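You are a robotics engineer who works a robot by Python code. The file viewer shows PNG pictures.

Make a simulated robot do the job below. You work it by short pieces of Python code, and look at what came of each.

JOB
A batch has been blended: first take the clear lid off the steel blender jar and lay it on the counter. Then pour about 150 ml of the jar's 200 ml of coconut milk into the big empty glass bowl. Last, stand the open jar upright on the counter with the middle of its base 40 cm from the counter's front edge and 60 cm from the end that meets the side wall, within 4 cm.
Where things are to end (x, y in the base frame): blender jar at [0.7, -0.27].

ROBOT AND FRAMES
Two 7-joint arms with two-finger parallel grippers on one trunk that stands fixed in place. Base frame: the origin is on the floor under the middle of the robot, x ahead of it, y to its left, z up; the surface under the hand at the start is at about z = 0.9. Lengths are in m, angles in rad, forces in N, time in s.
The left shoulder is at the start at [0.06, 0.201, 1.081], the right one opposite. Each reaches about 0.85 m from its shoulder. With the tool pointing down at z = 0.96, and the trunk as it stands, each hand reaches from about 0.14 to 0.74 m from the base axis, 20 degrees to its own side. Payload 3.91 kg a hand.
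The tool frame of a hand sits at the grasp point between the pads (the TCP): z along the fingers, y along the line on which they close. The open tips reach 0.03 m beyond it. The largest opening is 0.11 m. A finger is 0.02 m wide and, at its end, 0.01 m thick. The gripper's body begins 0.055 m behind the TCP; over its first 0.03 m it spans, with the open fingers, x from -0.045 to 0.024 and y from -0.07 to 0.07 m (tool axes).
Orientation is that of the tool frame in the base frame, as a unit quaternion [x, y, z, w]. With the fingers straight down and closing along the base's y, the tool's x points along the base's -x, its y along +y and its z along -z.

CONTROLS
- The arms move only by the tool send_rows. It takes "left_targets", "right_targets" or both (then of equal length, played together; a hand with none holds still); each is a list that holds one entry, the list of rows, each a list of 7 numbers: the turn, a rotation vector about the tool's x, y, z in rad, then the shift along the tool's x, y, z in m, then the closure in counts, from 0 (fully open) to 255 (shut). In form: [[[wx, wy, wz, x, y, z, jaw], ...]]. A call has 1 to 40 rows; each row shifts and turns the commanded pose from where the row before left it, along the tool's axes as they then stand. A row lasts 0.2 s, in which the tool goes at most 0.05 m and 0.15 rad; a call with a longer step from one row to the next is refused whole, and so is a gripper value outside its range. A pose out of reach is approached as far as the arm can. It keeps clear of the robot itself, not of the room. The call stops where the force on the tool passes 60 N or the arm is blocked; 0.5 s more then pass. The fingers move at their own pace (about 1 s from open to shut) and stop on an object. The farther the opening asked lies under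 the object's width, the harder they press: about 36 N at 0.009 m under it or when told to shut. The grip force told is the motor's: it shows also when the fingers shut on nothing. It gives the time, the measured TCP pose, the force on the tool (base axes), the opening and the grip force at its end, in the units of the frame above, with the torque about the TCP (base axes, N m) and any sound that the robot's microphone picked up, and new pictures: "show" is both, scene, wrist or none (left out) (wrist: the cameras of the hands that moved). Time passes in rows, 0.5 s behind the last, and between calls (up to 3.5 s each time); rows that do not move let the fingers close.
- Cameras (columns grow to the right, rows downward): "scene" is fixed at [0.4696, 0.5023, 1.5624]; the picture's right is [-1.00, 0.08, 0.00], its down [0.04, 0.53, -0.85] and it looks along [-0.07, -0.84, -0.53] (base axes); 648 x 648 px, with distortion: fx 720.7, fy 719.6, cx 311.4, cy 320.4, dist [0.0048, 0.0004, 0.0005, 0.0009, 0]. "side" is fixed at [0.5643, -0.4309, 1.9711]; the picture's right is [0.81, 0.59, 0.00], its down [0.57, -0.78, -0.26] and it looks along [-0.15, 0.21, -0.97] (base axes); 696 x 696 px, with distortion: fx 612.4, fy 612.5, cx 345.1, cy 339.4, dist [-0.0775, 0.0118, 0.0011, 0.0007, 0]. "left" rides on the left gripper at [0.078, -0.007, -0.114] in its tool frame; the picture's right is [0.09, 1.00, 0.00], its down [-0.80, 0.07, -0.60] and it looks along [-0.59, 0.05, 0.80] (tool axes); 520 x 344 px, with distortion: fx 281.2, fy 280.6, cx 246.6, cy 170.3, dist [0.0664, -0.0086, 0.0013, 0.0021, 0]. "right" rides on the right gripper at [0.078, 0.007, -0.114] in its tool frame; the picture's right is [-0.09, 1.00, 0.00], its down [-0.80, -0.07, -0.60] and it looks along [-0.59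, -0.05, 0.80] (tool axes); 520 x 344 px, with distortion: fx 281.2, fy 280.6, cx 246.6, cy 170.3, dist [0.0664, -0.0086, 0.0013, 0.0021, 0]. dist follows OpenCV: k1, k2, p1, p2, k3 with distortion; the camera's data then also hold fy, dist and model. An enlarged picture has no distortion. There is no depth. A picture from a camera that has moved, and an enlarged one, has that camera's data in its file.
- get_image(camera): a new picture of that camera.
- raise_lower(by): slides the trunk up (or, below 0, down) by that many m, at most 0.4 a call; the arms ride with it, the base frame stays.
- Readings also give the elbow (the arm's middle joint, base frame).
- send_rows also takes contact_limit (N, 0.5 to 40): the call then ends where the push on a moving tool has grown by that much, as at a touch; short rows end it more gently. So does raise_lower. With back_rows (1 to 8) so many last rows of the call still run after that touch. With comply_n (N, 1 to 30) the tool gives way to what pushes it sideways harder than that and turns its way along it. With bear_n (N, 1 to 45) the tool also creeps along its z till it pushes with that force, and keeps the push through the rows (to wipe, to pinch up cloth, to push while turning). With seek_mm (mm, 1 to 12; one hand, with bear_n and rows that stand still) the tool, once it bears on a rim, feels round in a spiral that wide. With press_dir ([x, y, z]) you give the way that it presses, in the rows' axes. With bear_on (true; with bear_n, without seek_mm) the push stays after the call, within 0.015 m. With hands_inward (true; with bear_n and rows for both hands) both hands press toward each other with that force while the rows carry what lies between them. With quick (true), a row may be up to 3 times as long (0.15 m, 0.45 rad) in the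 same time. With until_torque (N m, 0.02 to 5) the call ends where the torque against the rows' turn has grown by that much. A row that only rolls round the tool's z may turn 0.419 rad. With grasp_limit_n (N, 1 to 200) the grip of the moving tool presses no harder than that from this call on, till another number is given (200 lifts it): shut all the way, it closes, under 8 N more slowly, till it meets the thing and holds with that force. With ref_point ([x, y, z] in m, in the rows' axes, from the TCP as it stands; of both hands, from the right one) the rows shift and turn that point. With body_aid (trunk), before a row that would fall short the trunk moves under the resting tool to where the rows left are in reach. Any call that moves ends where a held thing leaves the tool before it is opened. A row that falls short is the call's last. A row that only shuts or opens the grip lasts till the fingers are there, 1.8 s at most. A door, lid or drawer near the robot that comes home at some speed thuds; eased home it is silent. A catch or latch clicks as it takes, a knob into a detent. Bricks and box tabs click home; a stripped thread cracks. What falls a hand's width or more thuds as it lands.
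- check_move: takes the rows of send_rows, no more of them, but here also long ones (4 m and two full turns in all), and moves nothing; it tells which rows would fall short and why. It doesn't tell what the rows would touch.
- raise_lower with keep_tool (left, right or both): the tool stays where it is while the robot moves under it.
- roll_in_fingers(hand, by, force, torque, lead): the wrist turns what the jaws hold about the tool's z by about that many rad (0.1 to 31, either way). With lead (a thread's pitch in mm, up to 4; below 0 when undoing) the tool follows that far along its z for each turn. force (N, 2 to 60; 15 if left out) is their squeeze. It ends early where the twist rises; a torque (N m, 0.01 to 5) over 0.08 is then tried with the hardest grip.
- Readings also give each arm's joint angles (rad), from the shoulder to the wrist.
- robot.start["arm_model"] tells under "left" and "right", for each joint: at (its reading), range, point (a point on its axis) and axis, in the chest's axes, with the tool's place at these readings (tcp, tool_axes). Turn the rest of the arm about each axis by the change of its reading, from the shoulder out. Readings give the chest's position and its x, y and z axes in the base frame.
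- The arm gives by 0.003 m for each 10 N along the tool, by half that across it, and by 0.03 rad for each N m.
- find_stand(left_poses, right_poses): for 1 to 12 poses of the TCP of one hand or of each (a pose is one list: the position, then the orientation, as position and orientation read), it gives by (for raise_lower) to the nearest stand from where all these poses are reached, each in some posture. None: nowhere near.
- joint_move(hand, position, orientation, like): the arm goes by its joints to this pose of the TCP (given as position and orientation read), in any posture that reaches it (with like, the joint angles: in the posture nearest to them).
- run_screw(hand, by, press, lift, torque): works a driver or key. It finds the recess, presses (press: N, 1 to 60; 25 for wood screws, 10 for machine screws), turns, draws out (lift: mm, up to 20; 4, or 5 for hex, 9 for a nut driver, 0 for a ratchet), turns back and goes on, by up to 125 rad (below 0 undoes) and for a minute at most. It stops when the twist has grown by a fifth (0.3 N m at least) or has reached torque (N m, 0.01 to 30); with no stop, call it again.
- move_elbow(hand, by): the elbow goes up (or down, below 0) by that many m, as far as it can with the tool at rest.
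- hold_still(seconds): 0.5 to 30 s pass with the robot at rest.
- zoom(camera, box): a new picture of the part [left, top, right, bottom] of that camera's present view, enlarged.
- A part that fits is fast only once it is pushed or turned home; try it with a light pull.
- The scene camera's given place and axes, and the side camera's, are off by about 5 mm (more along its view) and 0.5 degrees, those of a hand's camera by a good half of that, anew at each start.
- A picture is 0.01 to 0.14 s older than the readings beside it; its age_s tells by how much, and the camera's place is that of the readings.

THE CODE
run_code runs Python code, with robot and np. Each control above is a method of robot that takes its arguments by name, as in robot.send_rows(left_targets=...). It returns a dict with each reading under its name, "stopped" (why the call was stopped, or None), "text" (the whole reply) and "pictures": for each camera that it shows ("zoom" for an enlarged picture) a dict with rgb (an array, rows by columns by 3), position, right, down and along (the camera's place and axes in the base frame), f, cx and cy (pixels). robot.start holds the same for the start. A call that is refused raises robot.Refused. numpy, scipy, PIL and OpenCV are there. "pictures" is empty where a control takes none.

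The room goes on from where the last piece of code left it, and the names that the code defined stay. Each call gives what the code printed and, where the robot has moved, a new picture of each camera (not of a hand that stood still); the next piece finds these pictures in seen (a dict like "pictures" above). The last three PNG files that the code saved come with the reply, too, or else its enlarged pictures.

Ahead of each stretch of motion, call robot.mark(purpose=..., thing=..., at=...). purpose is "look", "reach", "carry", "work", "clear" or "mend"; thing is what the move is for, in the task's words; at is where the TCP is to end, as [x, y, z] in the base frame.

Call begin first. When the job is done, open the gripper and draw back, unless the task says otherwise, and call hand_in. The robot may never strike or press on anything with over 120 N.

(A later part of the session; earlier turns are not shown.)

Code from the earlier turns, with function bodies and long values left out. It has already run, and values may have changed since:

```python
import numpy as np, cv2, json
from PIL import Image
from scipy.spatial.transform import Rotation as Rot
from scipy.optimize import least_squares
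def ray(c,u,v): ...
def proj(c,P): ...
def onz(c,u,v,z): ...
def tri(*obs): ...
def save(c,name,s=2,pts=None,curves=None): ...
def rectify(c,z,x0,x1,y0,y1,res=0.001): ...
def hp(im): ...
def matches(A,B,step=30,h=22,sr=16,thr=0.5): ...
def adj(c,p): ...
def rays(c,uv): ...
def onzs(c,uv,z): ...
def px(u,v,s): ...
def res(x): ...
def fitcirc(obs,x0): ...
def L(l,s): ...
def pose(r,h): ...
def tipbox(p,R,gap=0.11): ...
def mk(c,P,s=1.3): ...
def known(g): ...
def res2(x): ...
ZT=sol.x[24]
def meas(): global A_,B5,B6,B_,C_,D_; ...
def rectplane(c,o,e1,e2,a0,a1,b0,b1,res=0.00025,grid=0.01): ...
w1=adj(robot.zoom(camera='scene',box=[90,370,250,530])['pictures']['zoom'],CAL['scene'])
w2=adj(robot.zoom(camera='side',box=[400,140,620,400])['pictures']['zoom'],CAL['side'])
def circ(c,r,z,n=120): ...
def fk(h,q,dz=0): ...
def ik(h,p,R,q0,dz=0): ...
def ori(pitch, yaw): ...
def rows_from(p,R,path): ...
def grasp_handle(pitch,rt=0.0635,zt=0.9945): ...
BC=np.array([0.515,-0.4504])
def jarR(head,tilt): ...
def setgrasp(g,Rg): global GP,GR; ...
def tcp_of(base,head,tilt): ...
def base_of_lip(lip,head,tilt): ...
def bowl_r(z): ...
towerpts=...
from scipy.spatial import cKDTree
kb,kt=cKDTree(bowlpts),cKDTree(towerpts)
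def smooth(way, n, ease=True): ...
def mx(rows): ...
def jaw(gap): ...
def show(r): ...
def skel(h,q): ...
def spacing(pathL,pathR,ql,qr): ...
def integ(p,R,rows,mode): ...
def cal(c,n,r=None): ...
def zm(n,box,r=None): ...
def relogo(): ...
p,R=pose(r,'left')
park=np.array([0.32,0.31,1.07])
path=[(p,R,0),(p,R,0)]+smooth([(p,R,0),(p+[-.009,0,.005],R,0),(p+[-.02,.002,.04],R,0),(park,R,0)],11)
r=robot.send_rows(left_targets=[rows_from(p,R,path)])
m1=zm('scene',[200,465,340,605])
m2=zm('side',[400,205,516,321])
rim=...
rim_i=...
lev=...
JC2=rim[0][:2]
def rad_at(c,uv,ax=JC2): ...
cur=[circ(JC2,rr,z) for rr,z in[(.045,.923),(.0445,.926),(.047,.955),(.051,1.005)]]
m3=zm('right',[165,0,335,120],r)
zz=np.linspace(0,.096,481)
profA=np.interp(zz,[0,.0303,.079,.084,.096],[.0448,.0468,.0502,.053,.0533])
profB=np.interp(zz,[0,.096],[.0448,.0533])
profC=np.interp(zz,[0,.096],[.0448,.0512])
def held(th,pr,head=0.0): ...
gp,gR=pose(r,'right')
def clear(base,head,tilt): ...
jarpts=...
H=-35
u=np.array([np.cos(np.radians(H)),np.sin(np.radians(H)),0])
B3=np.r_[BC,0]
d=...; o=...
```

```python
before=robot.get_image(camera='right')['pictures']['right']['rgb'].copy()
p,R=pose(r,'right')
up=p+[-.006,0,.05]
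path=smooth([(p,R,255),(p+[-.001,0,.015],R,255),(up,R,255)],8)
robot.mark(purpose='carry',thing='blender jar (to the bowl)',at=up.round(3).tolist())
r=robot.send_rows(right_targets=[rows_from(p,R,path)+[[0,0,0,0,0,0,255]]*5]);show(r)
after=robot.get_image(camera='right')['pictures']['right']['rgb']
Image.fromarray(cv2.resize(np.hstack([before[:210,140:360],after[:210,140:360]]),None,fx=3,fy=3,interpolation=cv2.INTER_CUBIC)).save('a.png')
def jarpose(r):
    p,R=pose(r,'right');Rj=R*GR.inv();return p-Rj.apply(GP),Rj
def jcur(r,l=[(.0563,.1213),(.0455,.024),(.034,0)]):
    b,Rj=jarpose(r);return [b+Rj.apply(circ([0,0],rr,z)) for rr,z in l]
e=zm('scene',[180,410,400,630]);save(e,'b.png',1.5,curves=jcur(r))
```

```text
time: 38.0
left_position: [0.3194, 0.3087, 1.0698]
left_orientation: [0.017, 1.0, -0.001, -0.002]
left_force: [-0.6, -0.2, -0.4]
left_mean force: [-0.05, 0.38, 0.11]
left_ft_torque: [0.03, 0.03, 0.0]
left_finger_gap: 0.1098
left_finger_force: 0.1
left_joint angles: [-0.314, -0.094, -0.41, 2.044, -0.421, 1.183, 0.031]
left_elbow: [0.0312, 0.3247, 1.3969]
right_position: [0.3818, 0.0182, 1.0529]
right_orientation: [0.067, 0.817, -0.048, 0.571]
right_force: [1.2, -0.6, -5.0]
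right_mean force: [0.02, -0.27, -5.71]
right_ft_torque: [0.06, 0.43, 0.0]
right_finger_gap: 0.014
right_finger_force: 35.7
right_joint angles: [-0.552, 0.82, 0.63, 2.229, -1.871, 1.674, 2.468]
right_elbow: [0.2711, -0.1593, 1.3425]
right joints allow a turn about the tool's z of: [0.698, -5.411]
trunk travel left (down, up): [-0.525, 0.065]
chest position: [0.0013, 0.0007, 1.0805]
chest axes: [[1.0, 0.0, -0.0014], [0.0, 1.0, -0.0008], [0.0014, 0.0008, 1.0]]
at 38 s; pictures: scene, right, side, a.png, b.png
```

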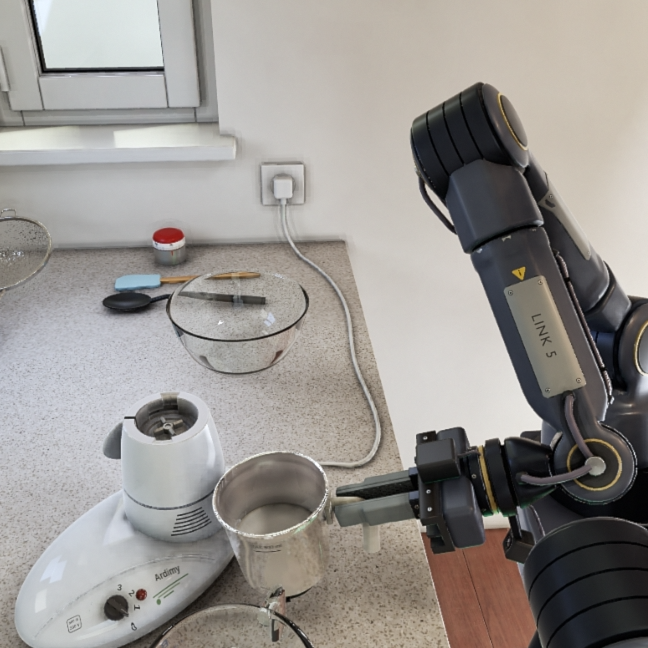

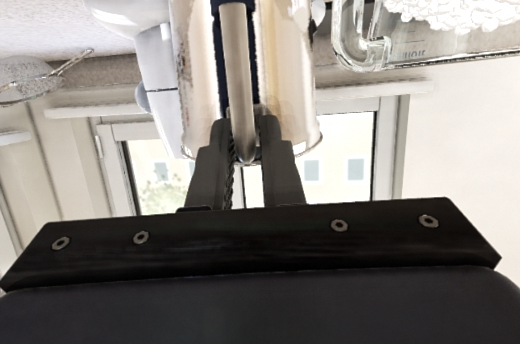

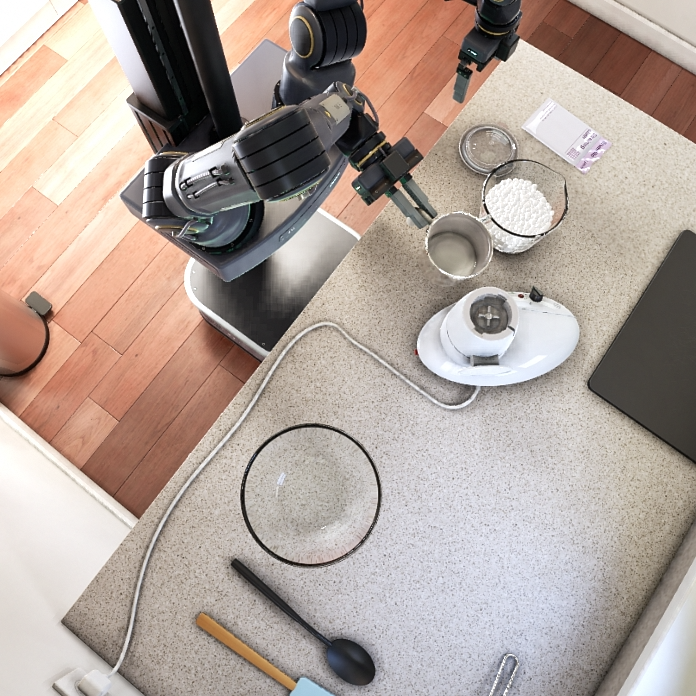

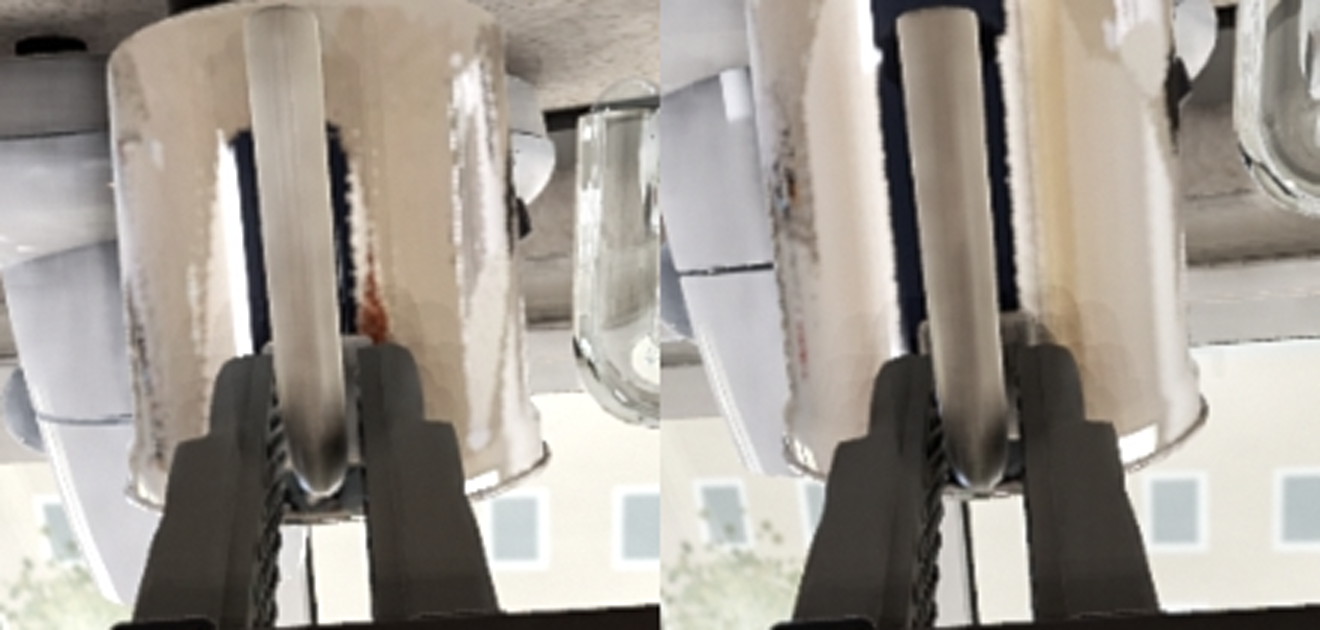

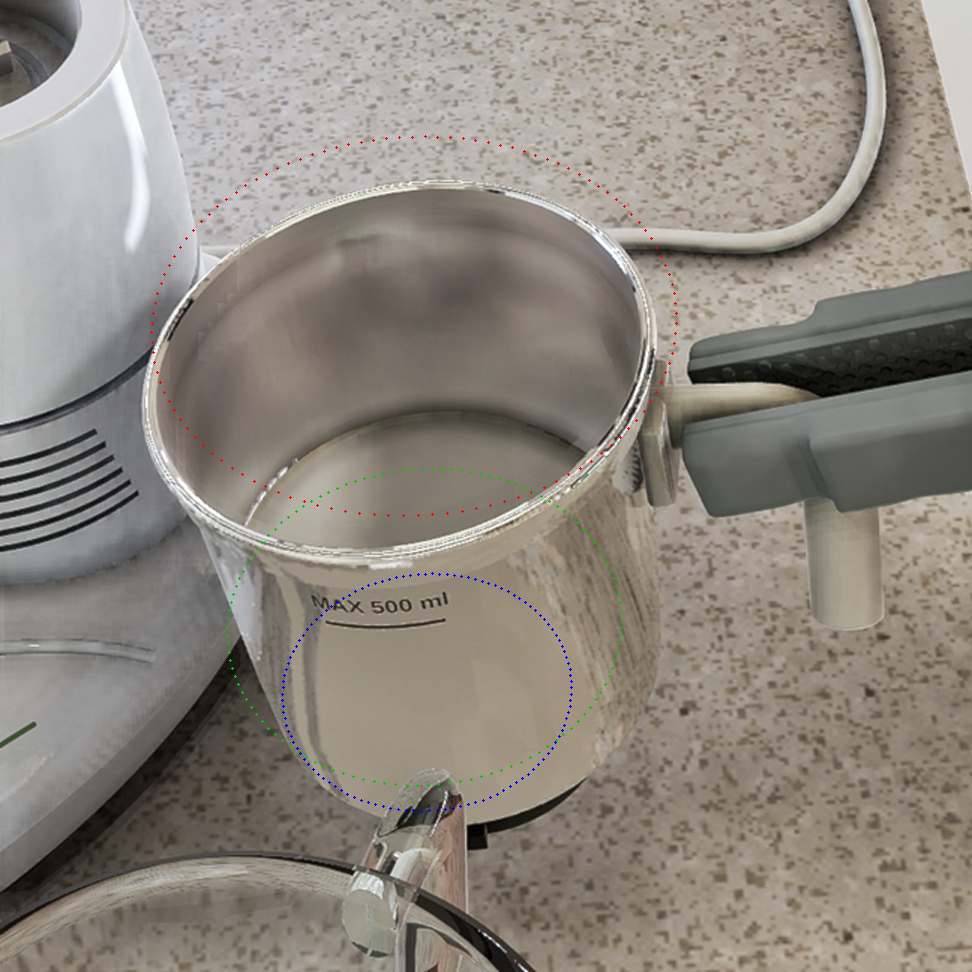

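```python
e2=zm('scene',[180,410,400,630]);save(e2,'a.png',1.5)
s2=zm('side',[400,185,516,301]);save(s2,'b.png',1.4)
print(np.abs(e2['rgb'].astype(int)-e['rgb']).mean())
```

```text
0.8095802850175278
at 38 s; pictures: a.png, b.png
```

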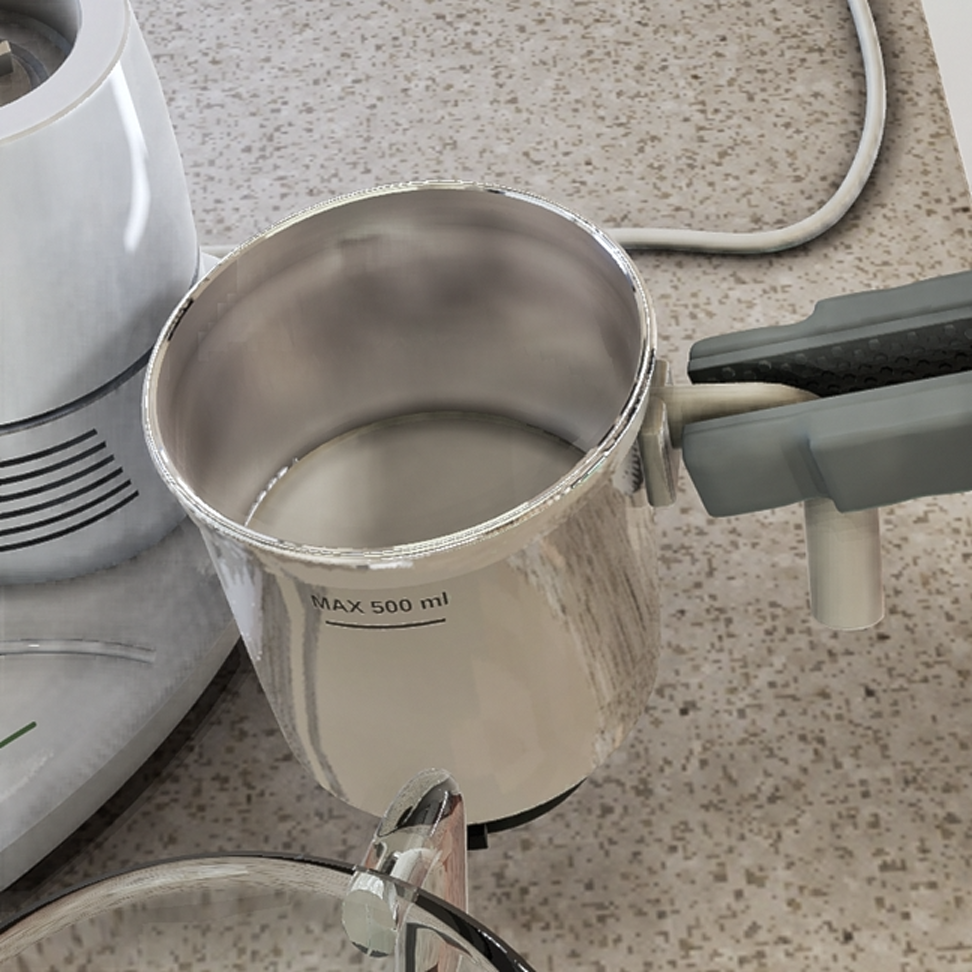

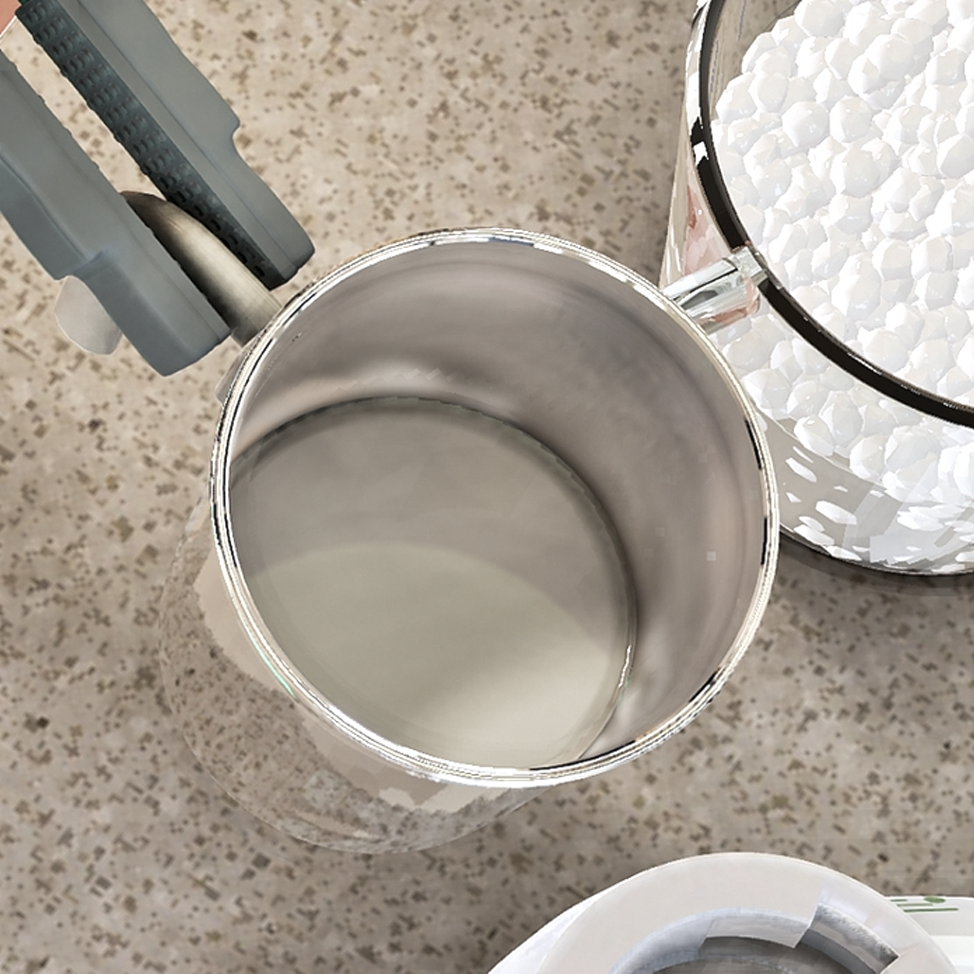

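```python
def fitjar(obs,r,verbose=True):
    # obs: list of (camera, pixel list, circle radius, circle height); fits the jar's pose with a prior from the grip
    b0,R0_=jarpose(r);piv=np.array([-.08,0,.1])
    def mk(x):
        Rj=R0_*Rot.from_rotvec([x[3],x[4],0]);return b0+R0_.apply(piv+x[:3])-Rj.apply(piv),Rj
    def f(x):
        b,Rj=mk(x);o=[]
        for c,uv,rr,z in obs:
            Q=proj(c,b+Rj.apply(circ([0,0],rr,z,1500)));dist=np.linalg.norm(b-c['position'])
            o.append(cKDTree(Q).query(np.array(uv,float))[0]*dist/c['f']/0.0005)
        return np.concatenate(o+[x[:3]/0.003,[x[3]/0.02]])
    s=min((least_squares(f,np.r_[0,0,0,0,a],x_scale=[.001]*3+[.01]*2,diff_step=None,method='trf',jac='3-point') for a in(0,.08,.16)),key=lambda s:s.cost)
    b,Rj=mk(s.x)
    if verbose: print('shift',s.x[:3].round(4),'roll,pitch slip',np.degrees(s.x[3:]).round(1),'tilt',np.degrees(np.arccos(Rj.apply([0,0,1])[2])).round(1),'rms',s.fun[:-4].std().round(2))
    return b,Rj
obs=[(e2,L([(142,405),(450,181),(657,335),(370,564),(200,275),(600,222),(190,513),(560,502)],1.5),.0563,.1213),
     (s2,L([(211,490),(485,226),(779,510),(515,786),(300,297),(680,305),(290,695),(700,712)],1.4),.0563,.1213),
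     (s2,L([(160,630),(380,853),(210,770)],1.4),.0455,.024),(e2,L([(460,823),(350,803),(600,765)],1.5),.0455,.024)]
b,Rj=fitjar(obs,r)
def regrasp(b,Rj,r):
    global GP,GR
    p,R=pose(r,'right');GP=Rj.inv().apply(p-b);GR=Rj.inv()*R
regrasp(b,Rj,r);print(GP,b)
rr_=robot.hold_still(seconds=2);print(rr_['right_mean force'],rr_['right_ft_torque'],rr_['right_position']);print(rr_['text'])
e3=zm('scene',[180,410,400,630]);save(e3,'a.png',1.5,curves=jcur(r))
g1,g2=[cv2.cvtColor(x['rgb'],cv2.COLOR_RGB2GRAY).astype(np.float32)[220:400,80:320] for x in(e2,e3)]
print('image shift',cv2.phaseCorrelate(g1,g2))
```

```text
shift [ 0.0023  0.0022 -0.0008] roll,pitch slip [-0.2  7.8] tilt 7.6 rms 1.11
[-0.09268911 -0.00074226  0.10242275] [0.4589053  0.00486145 0.93906196]
[-0.12, 0.02, -5.65] [0.07, 0.38, 0.02] [0.3818, 0.0182, 1.0529]
time: 40.0
left_position: [0.3194, 0.3087, 1.0698]
left_orientation: [0.017, 1.0, -0.001, -0.002]
left_force: [-0.2, -0.1, -0.1]
left_mean force: [-0.02, 0.25, 0.03]
left_ft_torque: [-0.01, 0.04, 0.02]
left_finger_gap: 0.1098
left_finger_force: 0.0
left_joint angles: [-0.314, -0.094, -0.41, 2.044, -0.421, 1.183, 0.031]
left_elbow: [0.0312, 0.3247, 1.3969]
right_position: [0.3818, 0.0182, 1.0529]
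right_orientation: [0.067, 0.817, -0.048, 0.571]
right_force: [-1.0, -1.2, -4.9]
right_mean force: [-0.12, 0.02, -5.65]
right_ft_torque: [0.07, 0.38, 0.02]
right_finger_gap: 0.014
right_finger_force: 35.7
right_joint angles: [-0.552, 0.822, 0.63, 2.229, -1.871, 1.674, 2.468]
right_elbow: [0.2711, -0.1593, 1.3425]
trunk travel left (down, up): [-0.525, 0.065]
chest position: [0.0014, 0.0008, 1.0805]
chest axes: [[1.0, 0.0, -0.0014], [0.0, 1.0, -0.0009], [0.0014, 0.0009, 1.0]]
image shift ((3.203729936731193, 27.384417512411446), 0.3386248786361129)
at 40 s; pictures: scene, side, a.png
```

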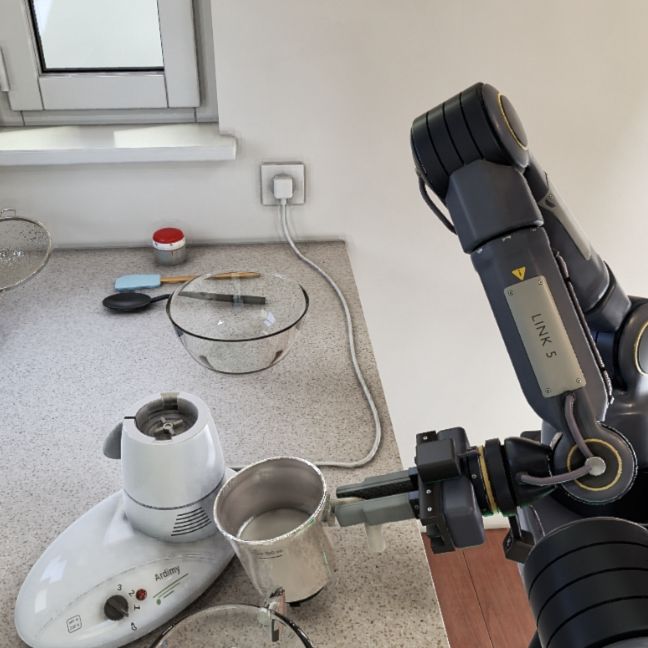

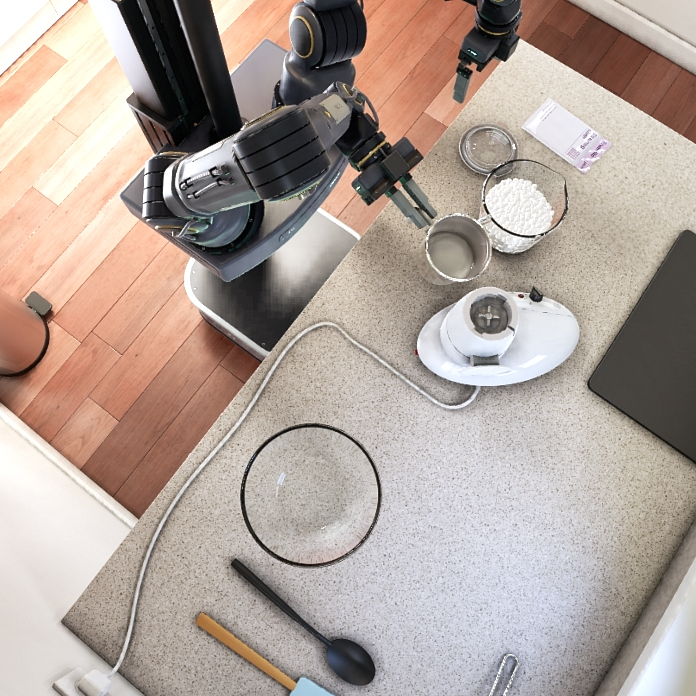

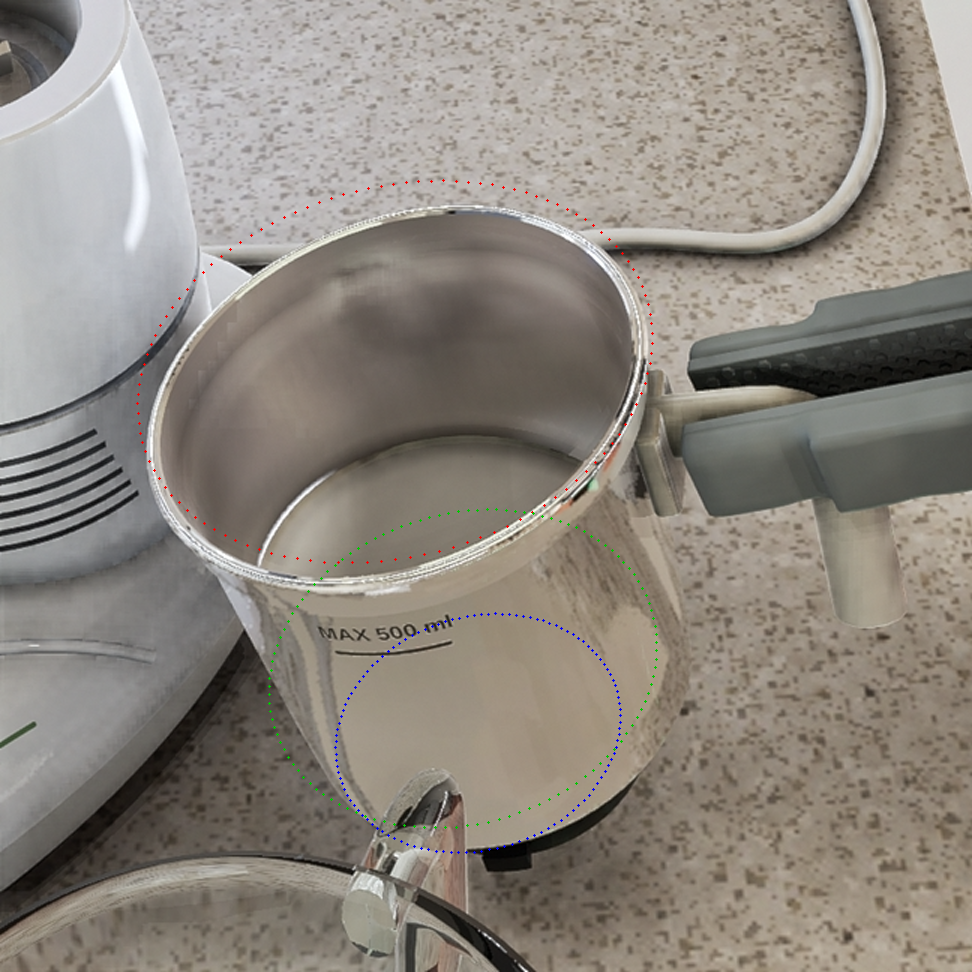

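```python
s3=zm('side',[400,185,516,301]);save(s3,'b.png',1.4)
obs=[(e3,L([(147,450),(460,205),(648,335),(350,588),(205,320),(600,243),(190,545),(560,513)],1.5),.0563,.1213),
     (e3,L([(480,850),(380,832),(630,785)],1.5),.0455,.024)]
b,Rj=fitjar(obs,r);regrasp(b,Rj,r);print(GP,b,Rj.as_euler('ZYX',degrees=True))
print('front edge',b+Rj.apply([.033,0,0]))
save(e3,'a.png',1.5,curves=jcur(r));save(s3,'b.png',1.4,curves=jcur(r))
p,R=pose(r,'right')
Jn=np.array([.44,.011])
def grip6(J,head,pitch=30,delta=6,zb=.968,zt=.014):
    Rj=jarR(head,0);bar=np.r_[J,0]+Rj.apply([-.091,0,0])+[0,0,zb]
    R=ori(pitch,head+90-delta);return bar-R.apply([0,0,zt]),R
g6,R6=grip6(Jn,-9.4)
down=np.array([.351,.025,1.003])
W=[(p+[0,0,-.018],R,255),(down,R,255),(down+[-.012,0,.035],R,150),(np.array([.325,-.02,1.04]),ori(26,30),150),(g6-R6.apply([0,0,.055]),R6,150),(g6,R6,150)]
print(robot.check_move(right_targets=[rows_from(p,R,W)])['text'])
```

```text
shift [-0.0012  0.0007 -0.0004] roll,pitch slip [-0.   4.9] tilt 12.6 rms 0.49
[-0.09165433 -0.00144407  0.10184356] [0.448214   0.00738004 0.93353995] [-10.01760017  12.57385353  -0.3073345 ]
front edge [0.4799315  0.00177735 0.92635592]
right hand would fall short: row 4, 5 (row 4: joint 4 at its end (1 is at the shoulder); short by 0.007 m and 0.105 rad; another posture of the arm reaches the last pose; with body_aid the robot looks for a place from which the rows are in reach)
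at 40 s; pictures: scene, side, a.png, b.png
```

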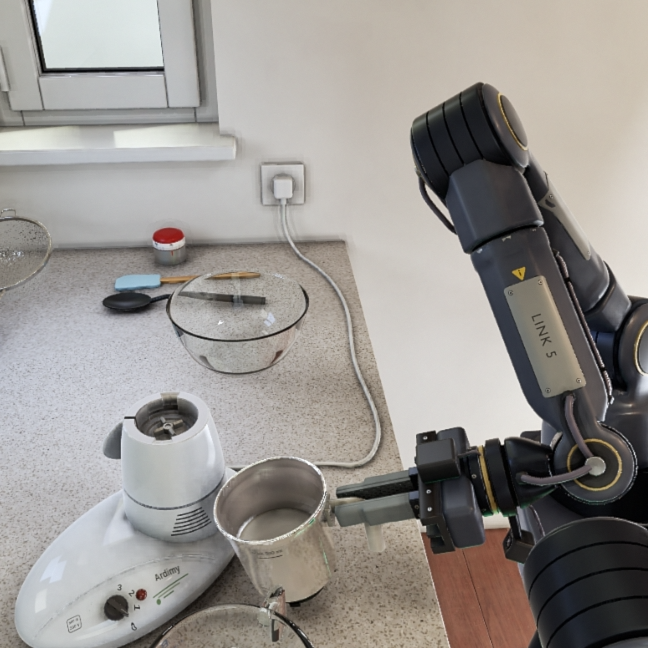

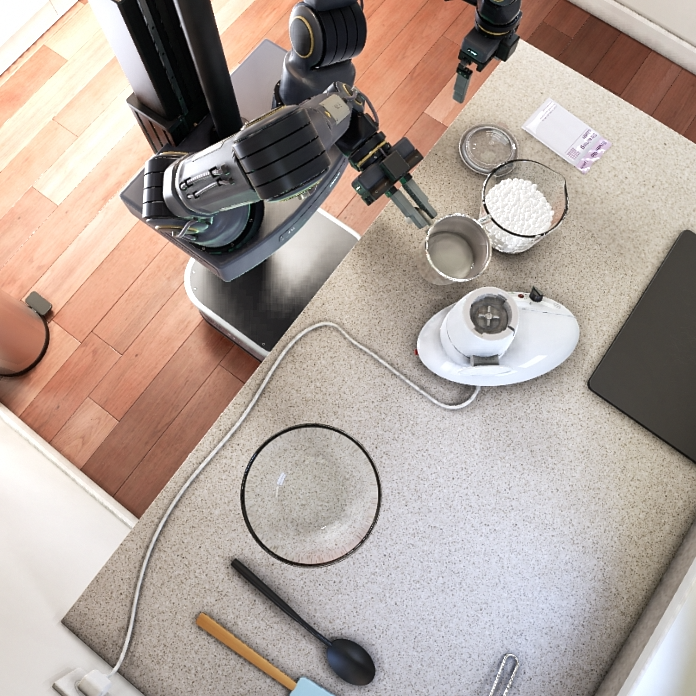

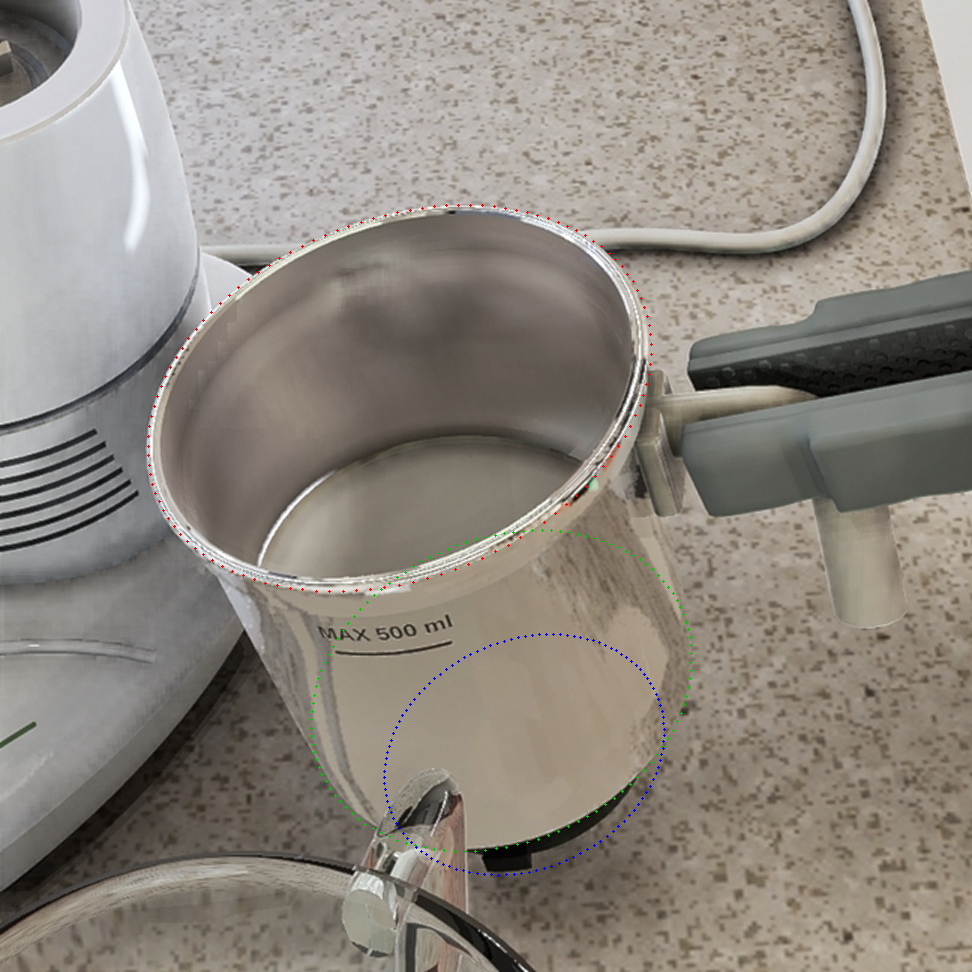

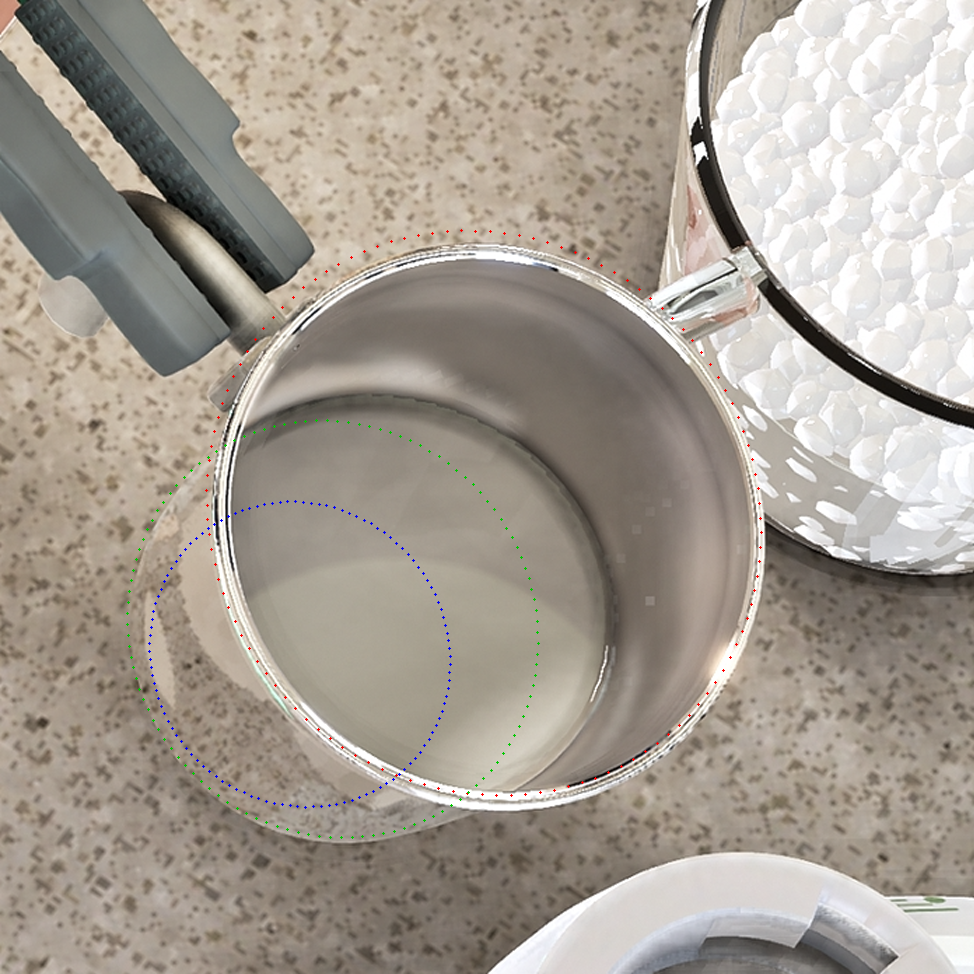

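```python
def boxpts(x,y,z,st=.005):
    g=[np.linspace(a,b,max(2,int(round((b-a)/st))+1)) for a,b in(x,y,z)]
    P=np.stack(np.meshgrid(*g,indexing='ij'),-1).reshape(-1,3)
    m=np.zeros(len(P),bool)
    for i,(a,b) in enumerate((x,y,z)):m|=np.isclose(P[:,i],a)|np.isclose(P[:,i],b)
    return P[m]
body=np.vstack([boxpts((-.045,.024),(-.057,.057),(-.11,-.055)),boxpts((-.07,-.04),(-.025,.025),(-.14,-.085)),boxpts((.065,.107),(-.02,.03),(-.148,-.10)),
  *[circ([0,0],.048,z,30) for z in np.arange(-.19,-.10,.01)],*[circ([0,0],rr,z,30) for rr,z in[(.06,-.205),(.055,-.225),(.04,-.25)]]])
def fingers(gap):
    return np.vstack([boxpts((-.01,.01),sorted((s*gap/2,s*(gap/2+t))),z,.003) for s in(-1,1) for t,z in[(.01,(.008,.03)),(.016,(-.04,.008))]]+[boxpts((-.013,.013),sorted((s*gap/2,s*(gap/2+.02))),(-.055,-.04)) for s in(-1,1)])
# blender base outline and side lever
basepx=[(145,820),(165,760),(230,695),(300,660),(540,620),(650,632),(740,675),(790,765),(760,860),(660,940),(520,982),(400,986),(270,960),(180,900)]
bl=onzs(w2,L(basepx,1.5),.93);bl=np.vstack([np.linspace(a,b_,8) for a,b_ in zip(bl,np.roll(bl,1,0))])
print('lever',tri((w1,*px(65,420,1.3)),(w2,*px(522,922,1.5))),[onz(w2,*px(*q,1.5),1.03).round(3) for q in[(305,930),(415,942),(522,922)]],[onz(w2,*px(*q,1.5),.99).round(3) for q in[(305,930),(415,942),(522,922)]])
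print(bl[::8].round(3).tolist())
```

```text
lever (array([ 0.6576, -0.109 ,  1.0225]), [0.0006, 0.0006]) [array([ 0.59 , -0.165,  1.03 ]), array([ 0.628, -0.143,  1.03 ]), array([ 0.657, -0.111,  1.03 ])] [array([ 0.591, -0.154,  0.99 ]), array([ 0.63 , -0.131,  0.99 ]), array([ 0.661, -0.098,  0.99 ])]
[[0.507, -0.138, 0.93], [0.498, -0.109, 0.93], [0.505, -0.067, 0.93], [0.521, -0.034, 0.93], [0.598, 0.047, 0.93], [0.642, 0.071, 0.93], [0.685, 0.078, 0.93], [0.725, 0.055, 0.93], [0.737, 0.009, 0.93], [0.72, -0.048, 0.93], [0.681, -0.101, 0.93], [0.639, -0.133, 0.93], [0.587, -0.157, 0.93], [0.54, -0.158, 0.93]]
at 40 s; pictures: none, as the robot has not moved
```

```python
lev_=np.vstack([np.linspace([.588,-.166,z],[.628,-.144,z],8) for z in(1.0,1.02,1.045)]+[np.linspace([.628,-.144,z],[.66,-.108,z],8) for z in(1.0,1.02,1.045)])
blend=np.vstack([towerpts,lev_,bl,bl+[0,0,.02],bl-[0,0,.02]]);kbl=cKDTree(blend)
jugpts=np.vstack([circ([.514,.167],rr,z) for rr,z in[(.06,.91),(.066,.96),(.074,1.014)]]+[np.linspace([.475,.072,.925],[.475,.072,1.0],10),np.linspace([.475,.072,1.01],[.485,.1,1.01],5)]);kj=cKDTree(jugpts)
def handclear(p,R,gap=.016):
    P=p+R.apply(np.vstack([body,fingers(gap)]))
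    return dict(bowl=round(float(kb.query(P)[0].min()),3),blend=round(float(kbl.query(P)[0].min()),3),z=round(float(P[:,2].min()-ZT),3))
def jarclear(b,Rj):
    P=b+Rj.apply(jarpts);return dict(jbowl=round(float(kb.query(P)[0].min()),3),jblend=round(float(kbl.query(P)[0].min()),3),jjug=round(float(kj.query(P)[0].min()),3))
plate=boxpts((-.057,-.05),(-.012,.012),(.073,.11),.003);topbar=np.vstack([np.c_[np.full(16,x),.008*np.cos(t),.101+.008*np.sin(t)] for x in np.linspace(-.078,-.056,8) for t in[np.linspace(0,6.28,16)]])
kjar=cKDTree(np.vstack([circ([0,0],rr,z,120) for rr,z in[(np.interp(z,[.024,.104,.11,.121],[.046,.051,.054,.0565]),z) for z in np.linspace(.024,.121,35)]]+[plate]));ktop=cKDTree(topbar)
for pitch in(25,30,35):
  for delta in(0,8):
    g6,R6=grip6([0,0],0,pitch,delta,zb=.968-ZT)
    print(pitch,delta,'body-jar',kjar.query(g6+R6.apply(body))[0].min().round(3),'finger-jar',kjar.query(g6+R6.apply(fingers(.03)))[0].min().round(3),'finger-topbar',ktop.query(g6+R6.apply(fingers(.016)))[0].min().round(3),
      [(h,*handclear(*grip6([.70,-.27],h,pitch,delta),.03).values()) for h in(-35,-40,-45,-50,-55)])
```

```text
25 0 body-jar 0.005 finger-jar 0.003 finger-topbar 0.013 [(-35, 0.001, 0.042, 0.018), (-40, 0.001, 0.038, 0.018), (-45, 0.002, 0.035, 0.018), (-50, 0.003, 0.026, 0.018), (-55, 0.009, 0.014, 0.018)]
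25 8 body-jar 0.014 finger-jar 0.004 finger-topbar 0.014 [(-35, 0.001, 0.04, 0.018), (-40, 0.003, 0.036, 0.018), (-45, 0.007, 0.03, 0.018), (-50, 0.013, 0.018, 0.018), (-55, 0.026, 0.008, 0.018)]
30 0 body-jar 0.003 finger-jar 0.003 finger-topbar 0.012 [(-35, 0.001, 0.042, 0.031), (-40, 0.001, 0.037, 0.031), (-45, 0.002, 0.032, 0.031), (-50, 0.014, 0.019, 0.031), (-55, 0.027, 0.006, 0.031)]
30 8 body-jar 0.012 finger-jar 0.004 finger-topbar 0.013 [(-35, 0.001, 0.04, 0.031), (-40, 0.001, 0.036, 0.031), (-45, 0.017, 0.024, 0.031), (-50, 0.03, 0.011, 0.031), (-55, 0.041, 0.002, 0.031)]
35 0 body-jar 0.002 finger-jar 0.003 finger-topbar 0.01 [(-35, 0.001, 0.041, 0.044), (-40, 0.0, 0.037, 0.044), (-45, 0.001, 0.026, 0.044), (-50, 0.009, 0.012, 0.044), (-55, 0.026, 0.002, 0.044)]
35 8 body-jar 0.009 finger-jar 0.003 finger-topbar 0.011 [(-35, 0.0, 0.039, 0.044), (-40, 0.002, 0.03, 0.044), (-45, 0.012, 0.017, 0.044), (-50, 0.031, 0.004, 0.044), (-55, 0.049, 0.003, 0.044)]
at 40 s; pictures: none, as the robot has not moved
```

```python
cam=np.array([.0865,.007,-.1235])+Rot.from_euler('y',-36.5,degrees=True).apply(boxpts((-.016,.016),(-.017,.017),(-.016,.016),.004))
brk=np.linspace([.045,.0,-.135],[.08,.005,-.135],6)
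body=np.vstack([boxpts((-.045,.024),(-.057,.057),(-.11,-.055)),boxpts((-.07,-.04),(-.025,.025),(-.14,-.085)),cam,brk,
  *[circ([0,0],.044,z,30) for z in np.arange(-.19,-.10,.01)],*[circ([0,0],rr,z,30) for rr,z in[(.058,-.205),(.053,-.225),(.04,-.25)]]])
p,R=pose(r,'right')
k1=zm('scene',[390,400,620,630]);save(k1,'a.png',1.5,curves=[p+R.apply(body[::3]),p+R.apply(fingers(.014)[::5])])
for pitch in(25,30,35):
  for delta in(0,8,15):
    best=[]
    for h in range(-60,-25,2):
        g6,R6=grip6([.70,-.27],h,pitch,delta)
        cs=[handclear(g6-R6.apply([0,0,s])+[0,0,u_],R6,.03) for s,u_ in[(0,0),(0,.03),(0,.06),(.03,0),(.045,.03)]]
        best.append((min(min(c['bowl'],c['blend']) for c in cs),h,min(c['bowl'] for c in cs),min(c['blend'] for c in cs)))
    print(pitch,delta,max(best))
```

```text
25 0 (0.011, -56, 0.013, 0.011)
25 8 (0.015, -50, 0.015, 0.018)
25 15 (0.02, -46, 0.02, 0.021)
30 0 (0.011, -52, 0.011, 0.014)
30 8 (0.016, -48, 0.023, 0.016)
30 15 (0.022, -42, 0.022, 0.024)
35 0 (0.008, -50, 0.008, 0.012)
35 8 (0.014, -46, 0.018, 0.014)
35 15 (0.017, -40, 0.017, 0.023)
at 40 s; pictures: a.png
```

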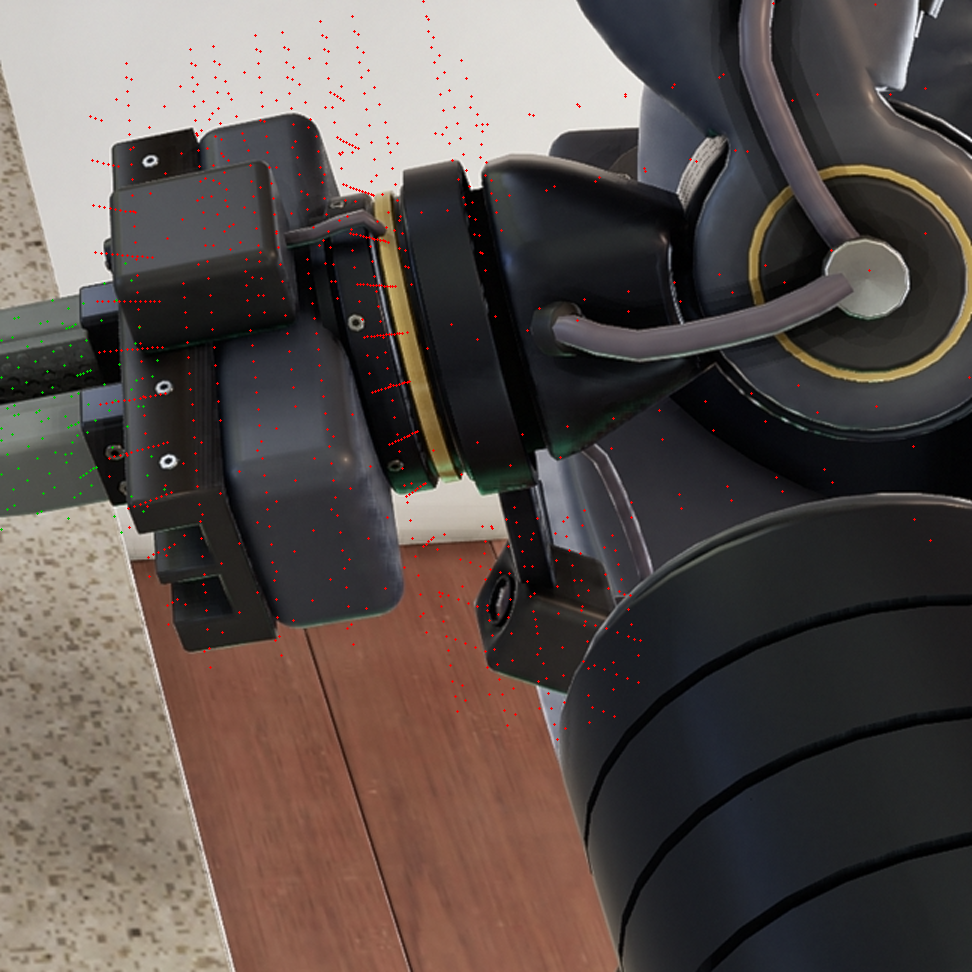

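```python
body=np.vstack([boxpts((-.025,.025),(-.057,.057),(-.11,-.055)),boxpts((-.052,-.024),(-.021,.021),(-.10,-.057)),cam,brk,
  *[circ([0,0],.041,z,30) for z in np.arange(-.19,-.10,.01)],*[circ([0,0],rr,z,30) for rr,z in[(.055,-.205),(.05,-.225),(.04,-.25)]]])
for pitch in(30,35,40,45):
  for delta in(0,8,14):
    best=[]
    for h in range(-60,-25,2):
        g6,R6=grip6([.70,-.27],h,pitch,delta)
        cs=[handclear(g6-R6.apply([0,0,s])+[0,0,u_],R6,.03) for s,u_ in[(0,0),(0,.03),(0,.06),(.03,0),(.045,.03)]]
        best.append((min(min(c['bowl'],c['blend']) for c in cs),h,min(c['bowl'] for c in cs),min(c['blend'] for c in cs)))
    g6,R6=grip6([0,0],0,pitch,delta,zb=.968-ZT)
    print(pitch,delta,max(best),'body-jar',kjar.query(g6+R6.apply(body))[0].min().round(3),'finger-jar',kjar.query(g6+R6.apply(fingers(.028)))[0].min().round(3),'finger-topbar',ktop.query(g6+R6.apply(fingers(.016)))[0].min().round(3))
```

```text
30 0 (0.018, -54, 0.019, 0.018) body-jar 0.002 finger-jar 0.004 finger-topbar 0.012
30 8 (0.023, -48, 0.023, 0.026) body-jar 0.012 finger-jar 0.005 finger-topbar 0.013
30 14 (0.025, -46, 0.027, 0.025) body-jar 0.02 finger-jar 0.005 finger-topbar 0.013
35 0 (0.015, -52, 0.015, 0.02) body-jar 0.002 finger-jar 0.004 finger-topbar 0.01
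35 8 (0.022, -48, 0.025, 0.022) body-jar 0.009 finger-jar 0.004 finger-topbar 0.011
35 14 (0.026, -44, 0.03, 0.026) body-jar 0.016 finger-jar 0.005 finger-topbar 0.012
40 0 (0.017, -52, 0.017, 0.017) body-jar 0.002 finger-jar 0.004 finger-topbar 0.009
40 8 (0.019, -46, 0.019, 0.023) body-jar 0.008 finger-jar 0.004 finger-topbar 0.01
40 14 (0.023, -42, 0.023, 0.027) body-jar 0.014 finger-jar 0.005 finger-topbar 0.011
45 0 (0.013, -50, 0.013, 0.017) body-jar 0.001 finger-jar 0.004 finger-topbar 0.007
45 8 (0.018, -46, 0.021, 0.018) body-jar 0.007 finger-jar 0.004 finger-topbar 0.008
45 14 (0.022, -42, 0.024, 0.022) body-jar 0.012 finger-jar 0.005 finger-topbar 0.009
at 40 s; pictures: none, as the robot has not moved
```

```python
PIT,DEL,ZB_=32,9,.965
Jn=np.array([.445,.008])
g6,R6=grip6(Jn,-10,PIT,DEL,ZB_)
Rj0=jarR(-10,0);GP6=Rj0.inv().apply(g6-np.r_[Jn,ZT]);GR6=Rj0.inv()*R6
def tcp6(base,head,tilt):
    Rj=jarR(head,tilt);return np.array(base)+Rj.apply(GP6),Rj*GR6
p,R=pose(r,'right')
down=np.array([.356,.023,1.003])
W=[(p+[0,0,-.018],R,255),(down,R,255),(down+[-.010,0,.04],ori(28,-8),150),(np.array([.335,-.005,1.075]),ori(48,20),150),(np.array([.335,-.035,1.055]),ori(45,55),150),(g6-R6.apply([0,0,.05]),R6,150),(g6,R6,150)]
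H=-70;u=np.array([np.cos(np.radians(H)),np.sin(np.radians(H)),0])
JW=[([.44,.008,.96],-10,0),([.435,-.03,1.03],-18,0),([.435,-.12,1.05],-35,0),([.455,-.24,1.045],-55,0)]
for t,z in[(15,1.135),(35,1.105),(50,1.088),(60,1.068),(73,1.045),(50,1.088),(20,1.13)]:JW.append((base_of_lip(B3+[0,0,z],H,t),H,t))
JW+=[([.58,-.34,1.06],-58,0),([.69,-.28,1.02],-48,0),([.70,-.27,ZT],-48,0)]
W+=[(*tcp6(*w),255) for w in JW]
W+=[(W[-1][0]-W[-1][1].apply([0,0,.035]),W[-1][1],150),(W[-1][0]-W[-1][1].apply([0,0,.07])+[0,0,.1],W[-1][1],0)]
q=np.array(r['right_joint angles'])
for i,w in enumerate(W):
    q,e=ik('right',w[0],w[1],q);k=i-7
    print(i+1,w[0].round(3),q.round(2),round(e,2),fk('right',q)[2][3].round(2),list(handclear(w[0],w[1]).values()),list(jarclear(np.array(JW[k][0]),jarR(*JW[k][1:])).values()) if 0<=k<len(JW) else '')
print(robot.check_move(right_targets=[rows_from(p,R,W)])['text'])
```

```text
1 [0.382 0.018 1.035] [-0.55  0.87  0.6   2.24 -1.9   1.69  2.52] 0.0 [ 0.28 -0.15  1.33] [0.353, 0.127, 0.075] 
2 [0.356 0.023 1.003] [-0.62  1.    0.58  2.27 -1.88  1.77  2.67] 0.0 [ 0.29 -0.11  1.31] [0.363, 0.147, 0.043] 
3 [0.346 0.023 1.043] [-0.54  0.8   0.75  2.27 -1.73  1.63  2.46] 0.0 [ 0.27 -0.16  1.34] [0.368, 0.162, 0.105] 
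4 [ 0.335 -0.005  1.075] [ 0.3   0.73  1.55  2.34 -1.56  1.33  1.63] 0.0 [ 0.28 -0.35  1.3 ] [0.337, 0.167, 0.145] 
5 [ 0.335 -0.035  1.055] [ 0.83  1.08  1.84  2.42 -1.54  1.1   0.73] 0.0 [ 0.26 -0.46  1.15] [0.275, 0.163, 0.125] 
6 [ 0.338 -0.028  0.999] [ 1.05  1.41  1.61  2.45 -1.68  0.81  0.21] 0.0 [ 0.23 -0.49  1.03] [0.21, 0.139, 0.072] 
7 [0.352 0.013 0.972] [ 0.9   1.53  1.47  2.39 -1.93  0.85  0.33] 0.0 [ 0.27 -0.45  1.  ] [0.222, 0.122, 0.046] 
8 [0.347 0.013 1.031] [ 0.83  1.4   1.67  2.38 -1.73  0.91  0.39] 0.0 [ 0.29 -0.45  1.05] [0.246, 0.141, 0.105] [0.311, 0.052, 0.026]
9 [ 0.343 -0.012  1.101] [ 0.84  1.23  1.93  2.38 -1.56  1.02  0.57] 0.0 [ 0.27 -0.46  1.11] [0.276, 0.167, 0.175] [0.28, 0.054, 0.072]
10 [ 0.352 -0.076  1.121] [ 1.02  1.13  2.13  2.43 -1.56  1.14  0.76] 0.0 [ 0.22 -0.5   1.12] [0.26, 0.151, 0.195] [0.199, 0.055, 0.161]
11 [ 0.392 -0.171  1.116] [ 1.26  1.16  2.19  2.42 -1.67  1.23  0.81] 0.0 [ 0.15 -0.52  1.11] [0.189, 0.135, 0.19] [0.083, 0.108, 0.273]
12 [ 0.45  -0.307  1.125] [ 1.45  1.3   2.22  2.1  -1.57  1.26  0.62] 0.0 [ 0.1  -0.53  1.05] [0.098, 0.178, 0.195] [0.03, 0.188, 0.405]
13 [ 0.452 -0.313  1.149] [ 1.41  1.34  2.28  1.95 -1.36  1.29  0.71] 0.0 [ 0.11 -0.53  1.04] [0.12, 0.192, 0.216] [0.019, 0.172, 0.384]
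14 [ 0.458 -0.329  1.17 ] [ 1.38  1.37  2.32  1.81 -1.22  1.32  0.78] 0.0 [ 0.12 -0.53  1.03] [0.136, 0.211, 0.237] [0.018, 0.167, 0.38]
15 [ 0.464 -0.344  1.172] [ 1.37  1.42  2.33  1.73 -1.15  1.33  0.81] 0.0 [ 0.13 -0.53  1.02] [0.131, 0.219, 0.234] [0.018, 0.166, 0.382]
16 [ 0.473 -0.369  1.173] [ 1.35  1.47  2.34  1.61 -1.06  1.34  0.85] 0.0 [ 0.13 -0.52  1.  ] [0.125, 0.232, 0.229] [0.023, 0.168, 0.388]
17 [ 0.458 -0.329  1.17 ] [ 1.38  1.38  2.32  1.81 -1.23  1.32  0.78] 0.0 [ 0.12 -0.53  1.03] [0.136, 0.211, 0.237] [0.018, 0.167, 0.38]
18 [ 0.45  -0.307  1.134] [ 1.43  1.32  2.25  2.06 -1.52  1.28  0.65] 0.0 [ 0.11 -0.53  1.05] [0.107, 0.182, 0.203] [0.03, 0.184, 0.398]
19 [ 0.521 -0.267  1.131] [ 1.21  1.28  2.06  1.95 -1.69  1.19  0.34] 0.0 [ 0.17 -0.52  1.07] [0.12, 0.113, 0.205] [0.055, 0.134, 0.386]
20 [ 0.619 -0.219  1.091] [ 0.94  1.4   1.89  1.64 -1.72  1.09  0.06] 0.0 [ 0.26 -0.47  1.04] [0.068, 0.047, 0.165] [0.099, 0.103, 0.362]
21 [ 0.629 -0.209  0.972] [ 1.01  1.61  1.73  1.68 -1.9   0.92  0.01] 0.0 [ 0.24 -0.46  0.97] [0.037, 0.022, 0.046] [0.098, 0.089, 0.345]
22 [ 0.604 -0.225  0.991] [ 1.08  1.58  1.77  1.76 -1.85  0.96  0.02] 0.0 [ 0.22 -0.48  0.98] [0.029, 0.035, 0.064] 
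23 [ 0.579 -0.241  1.11 ] [ 1.05  1.36  1.97  1.74 -1.64  1.14  0.07] 0.0 [ 0.23 -0.49  1.05] [0.083, 0.063, 0.183] 
every row is in reach
at 40 s; pictures: scene, side
```

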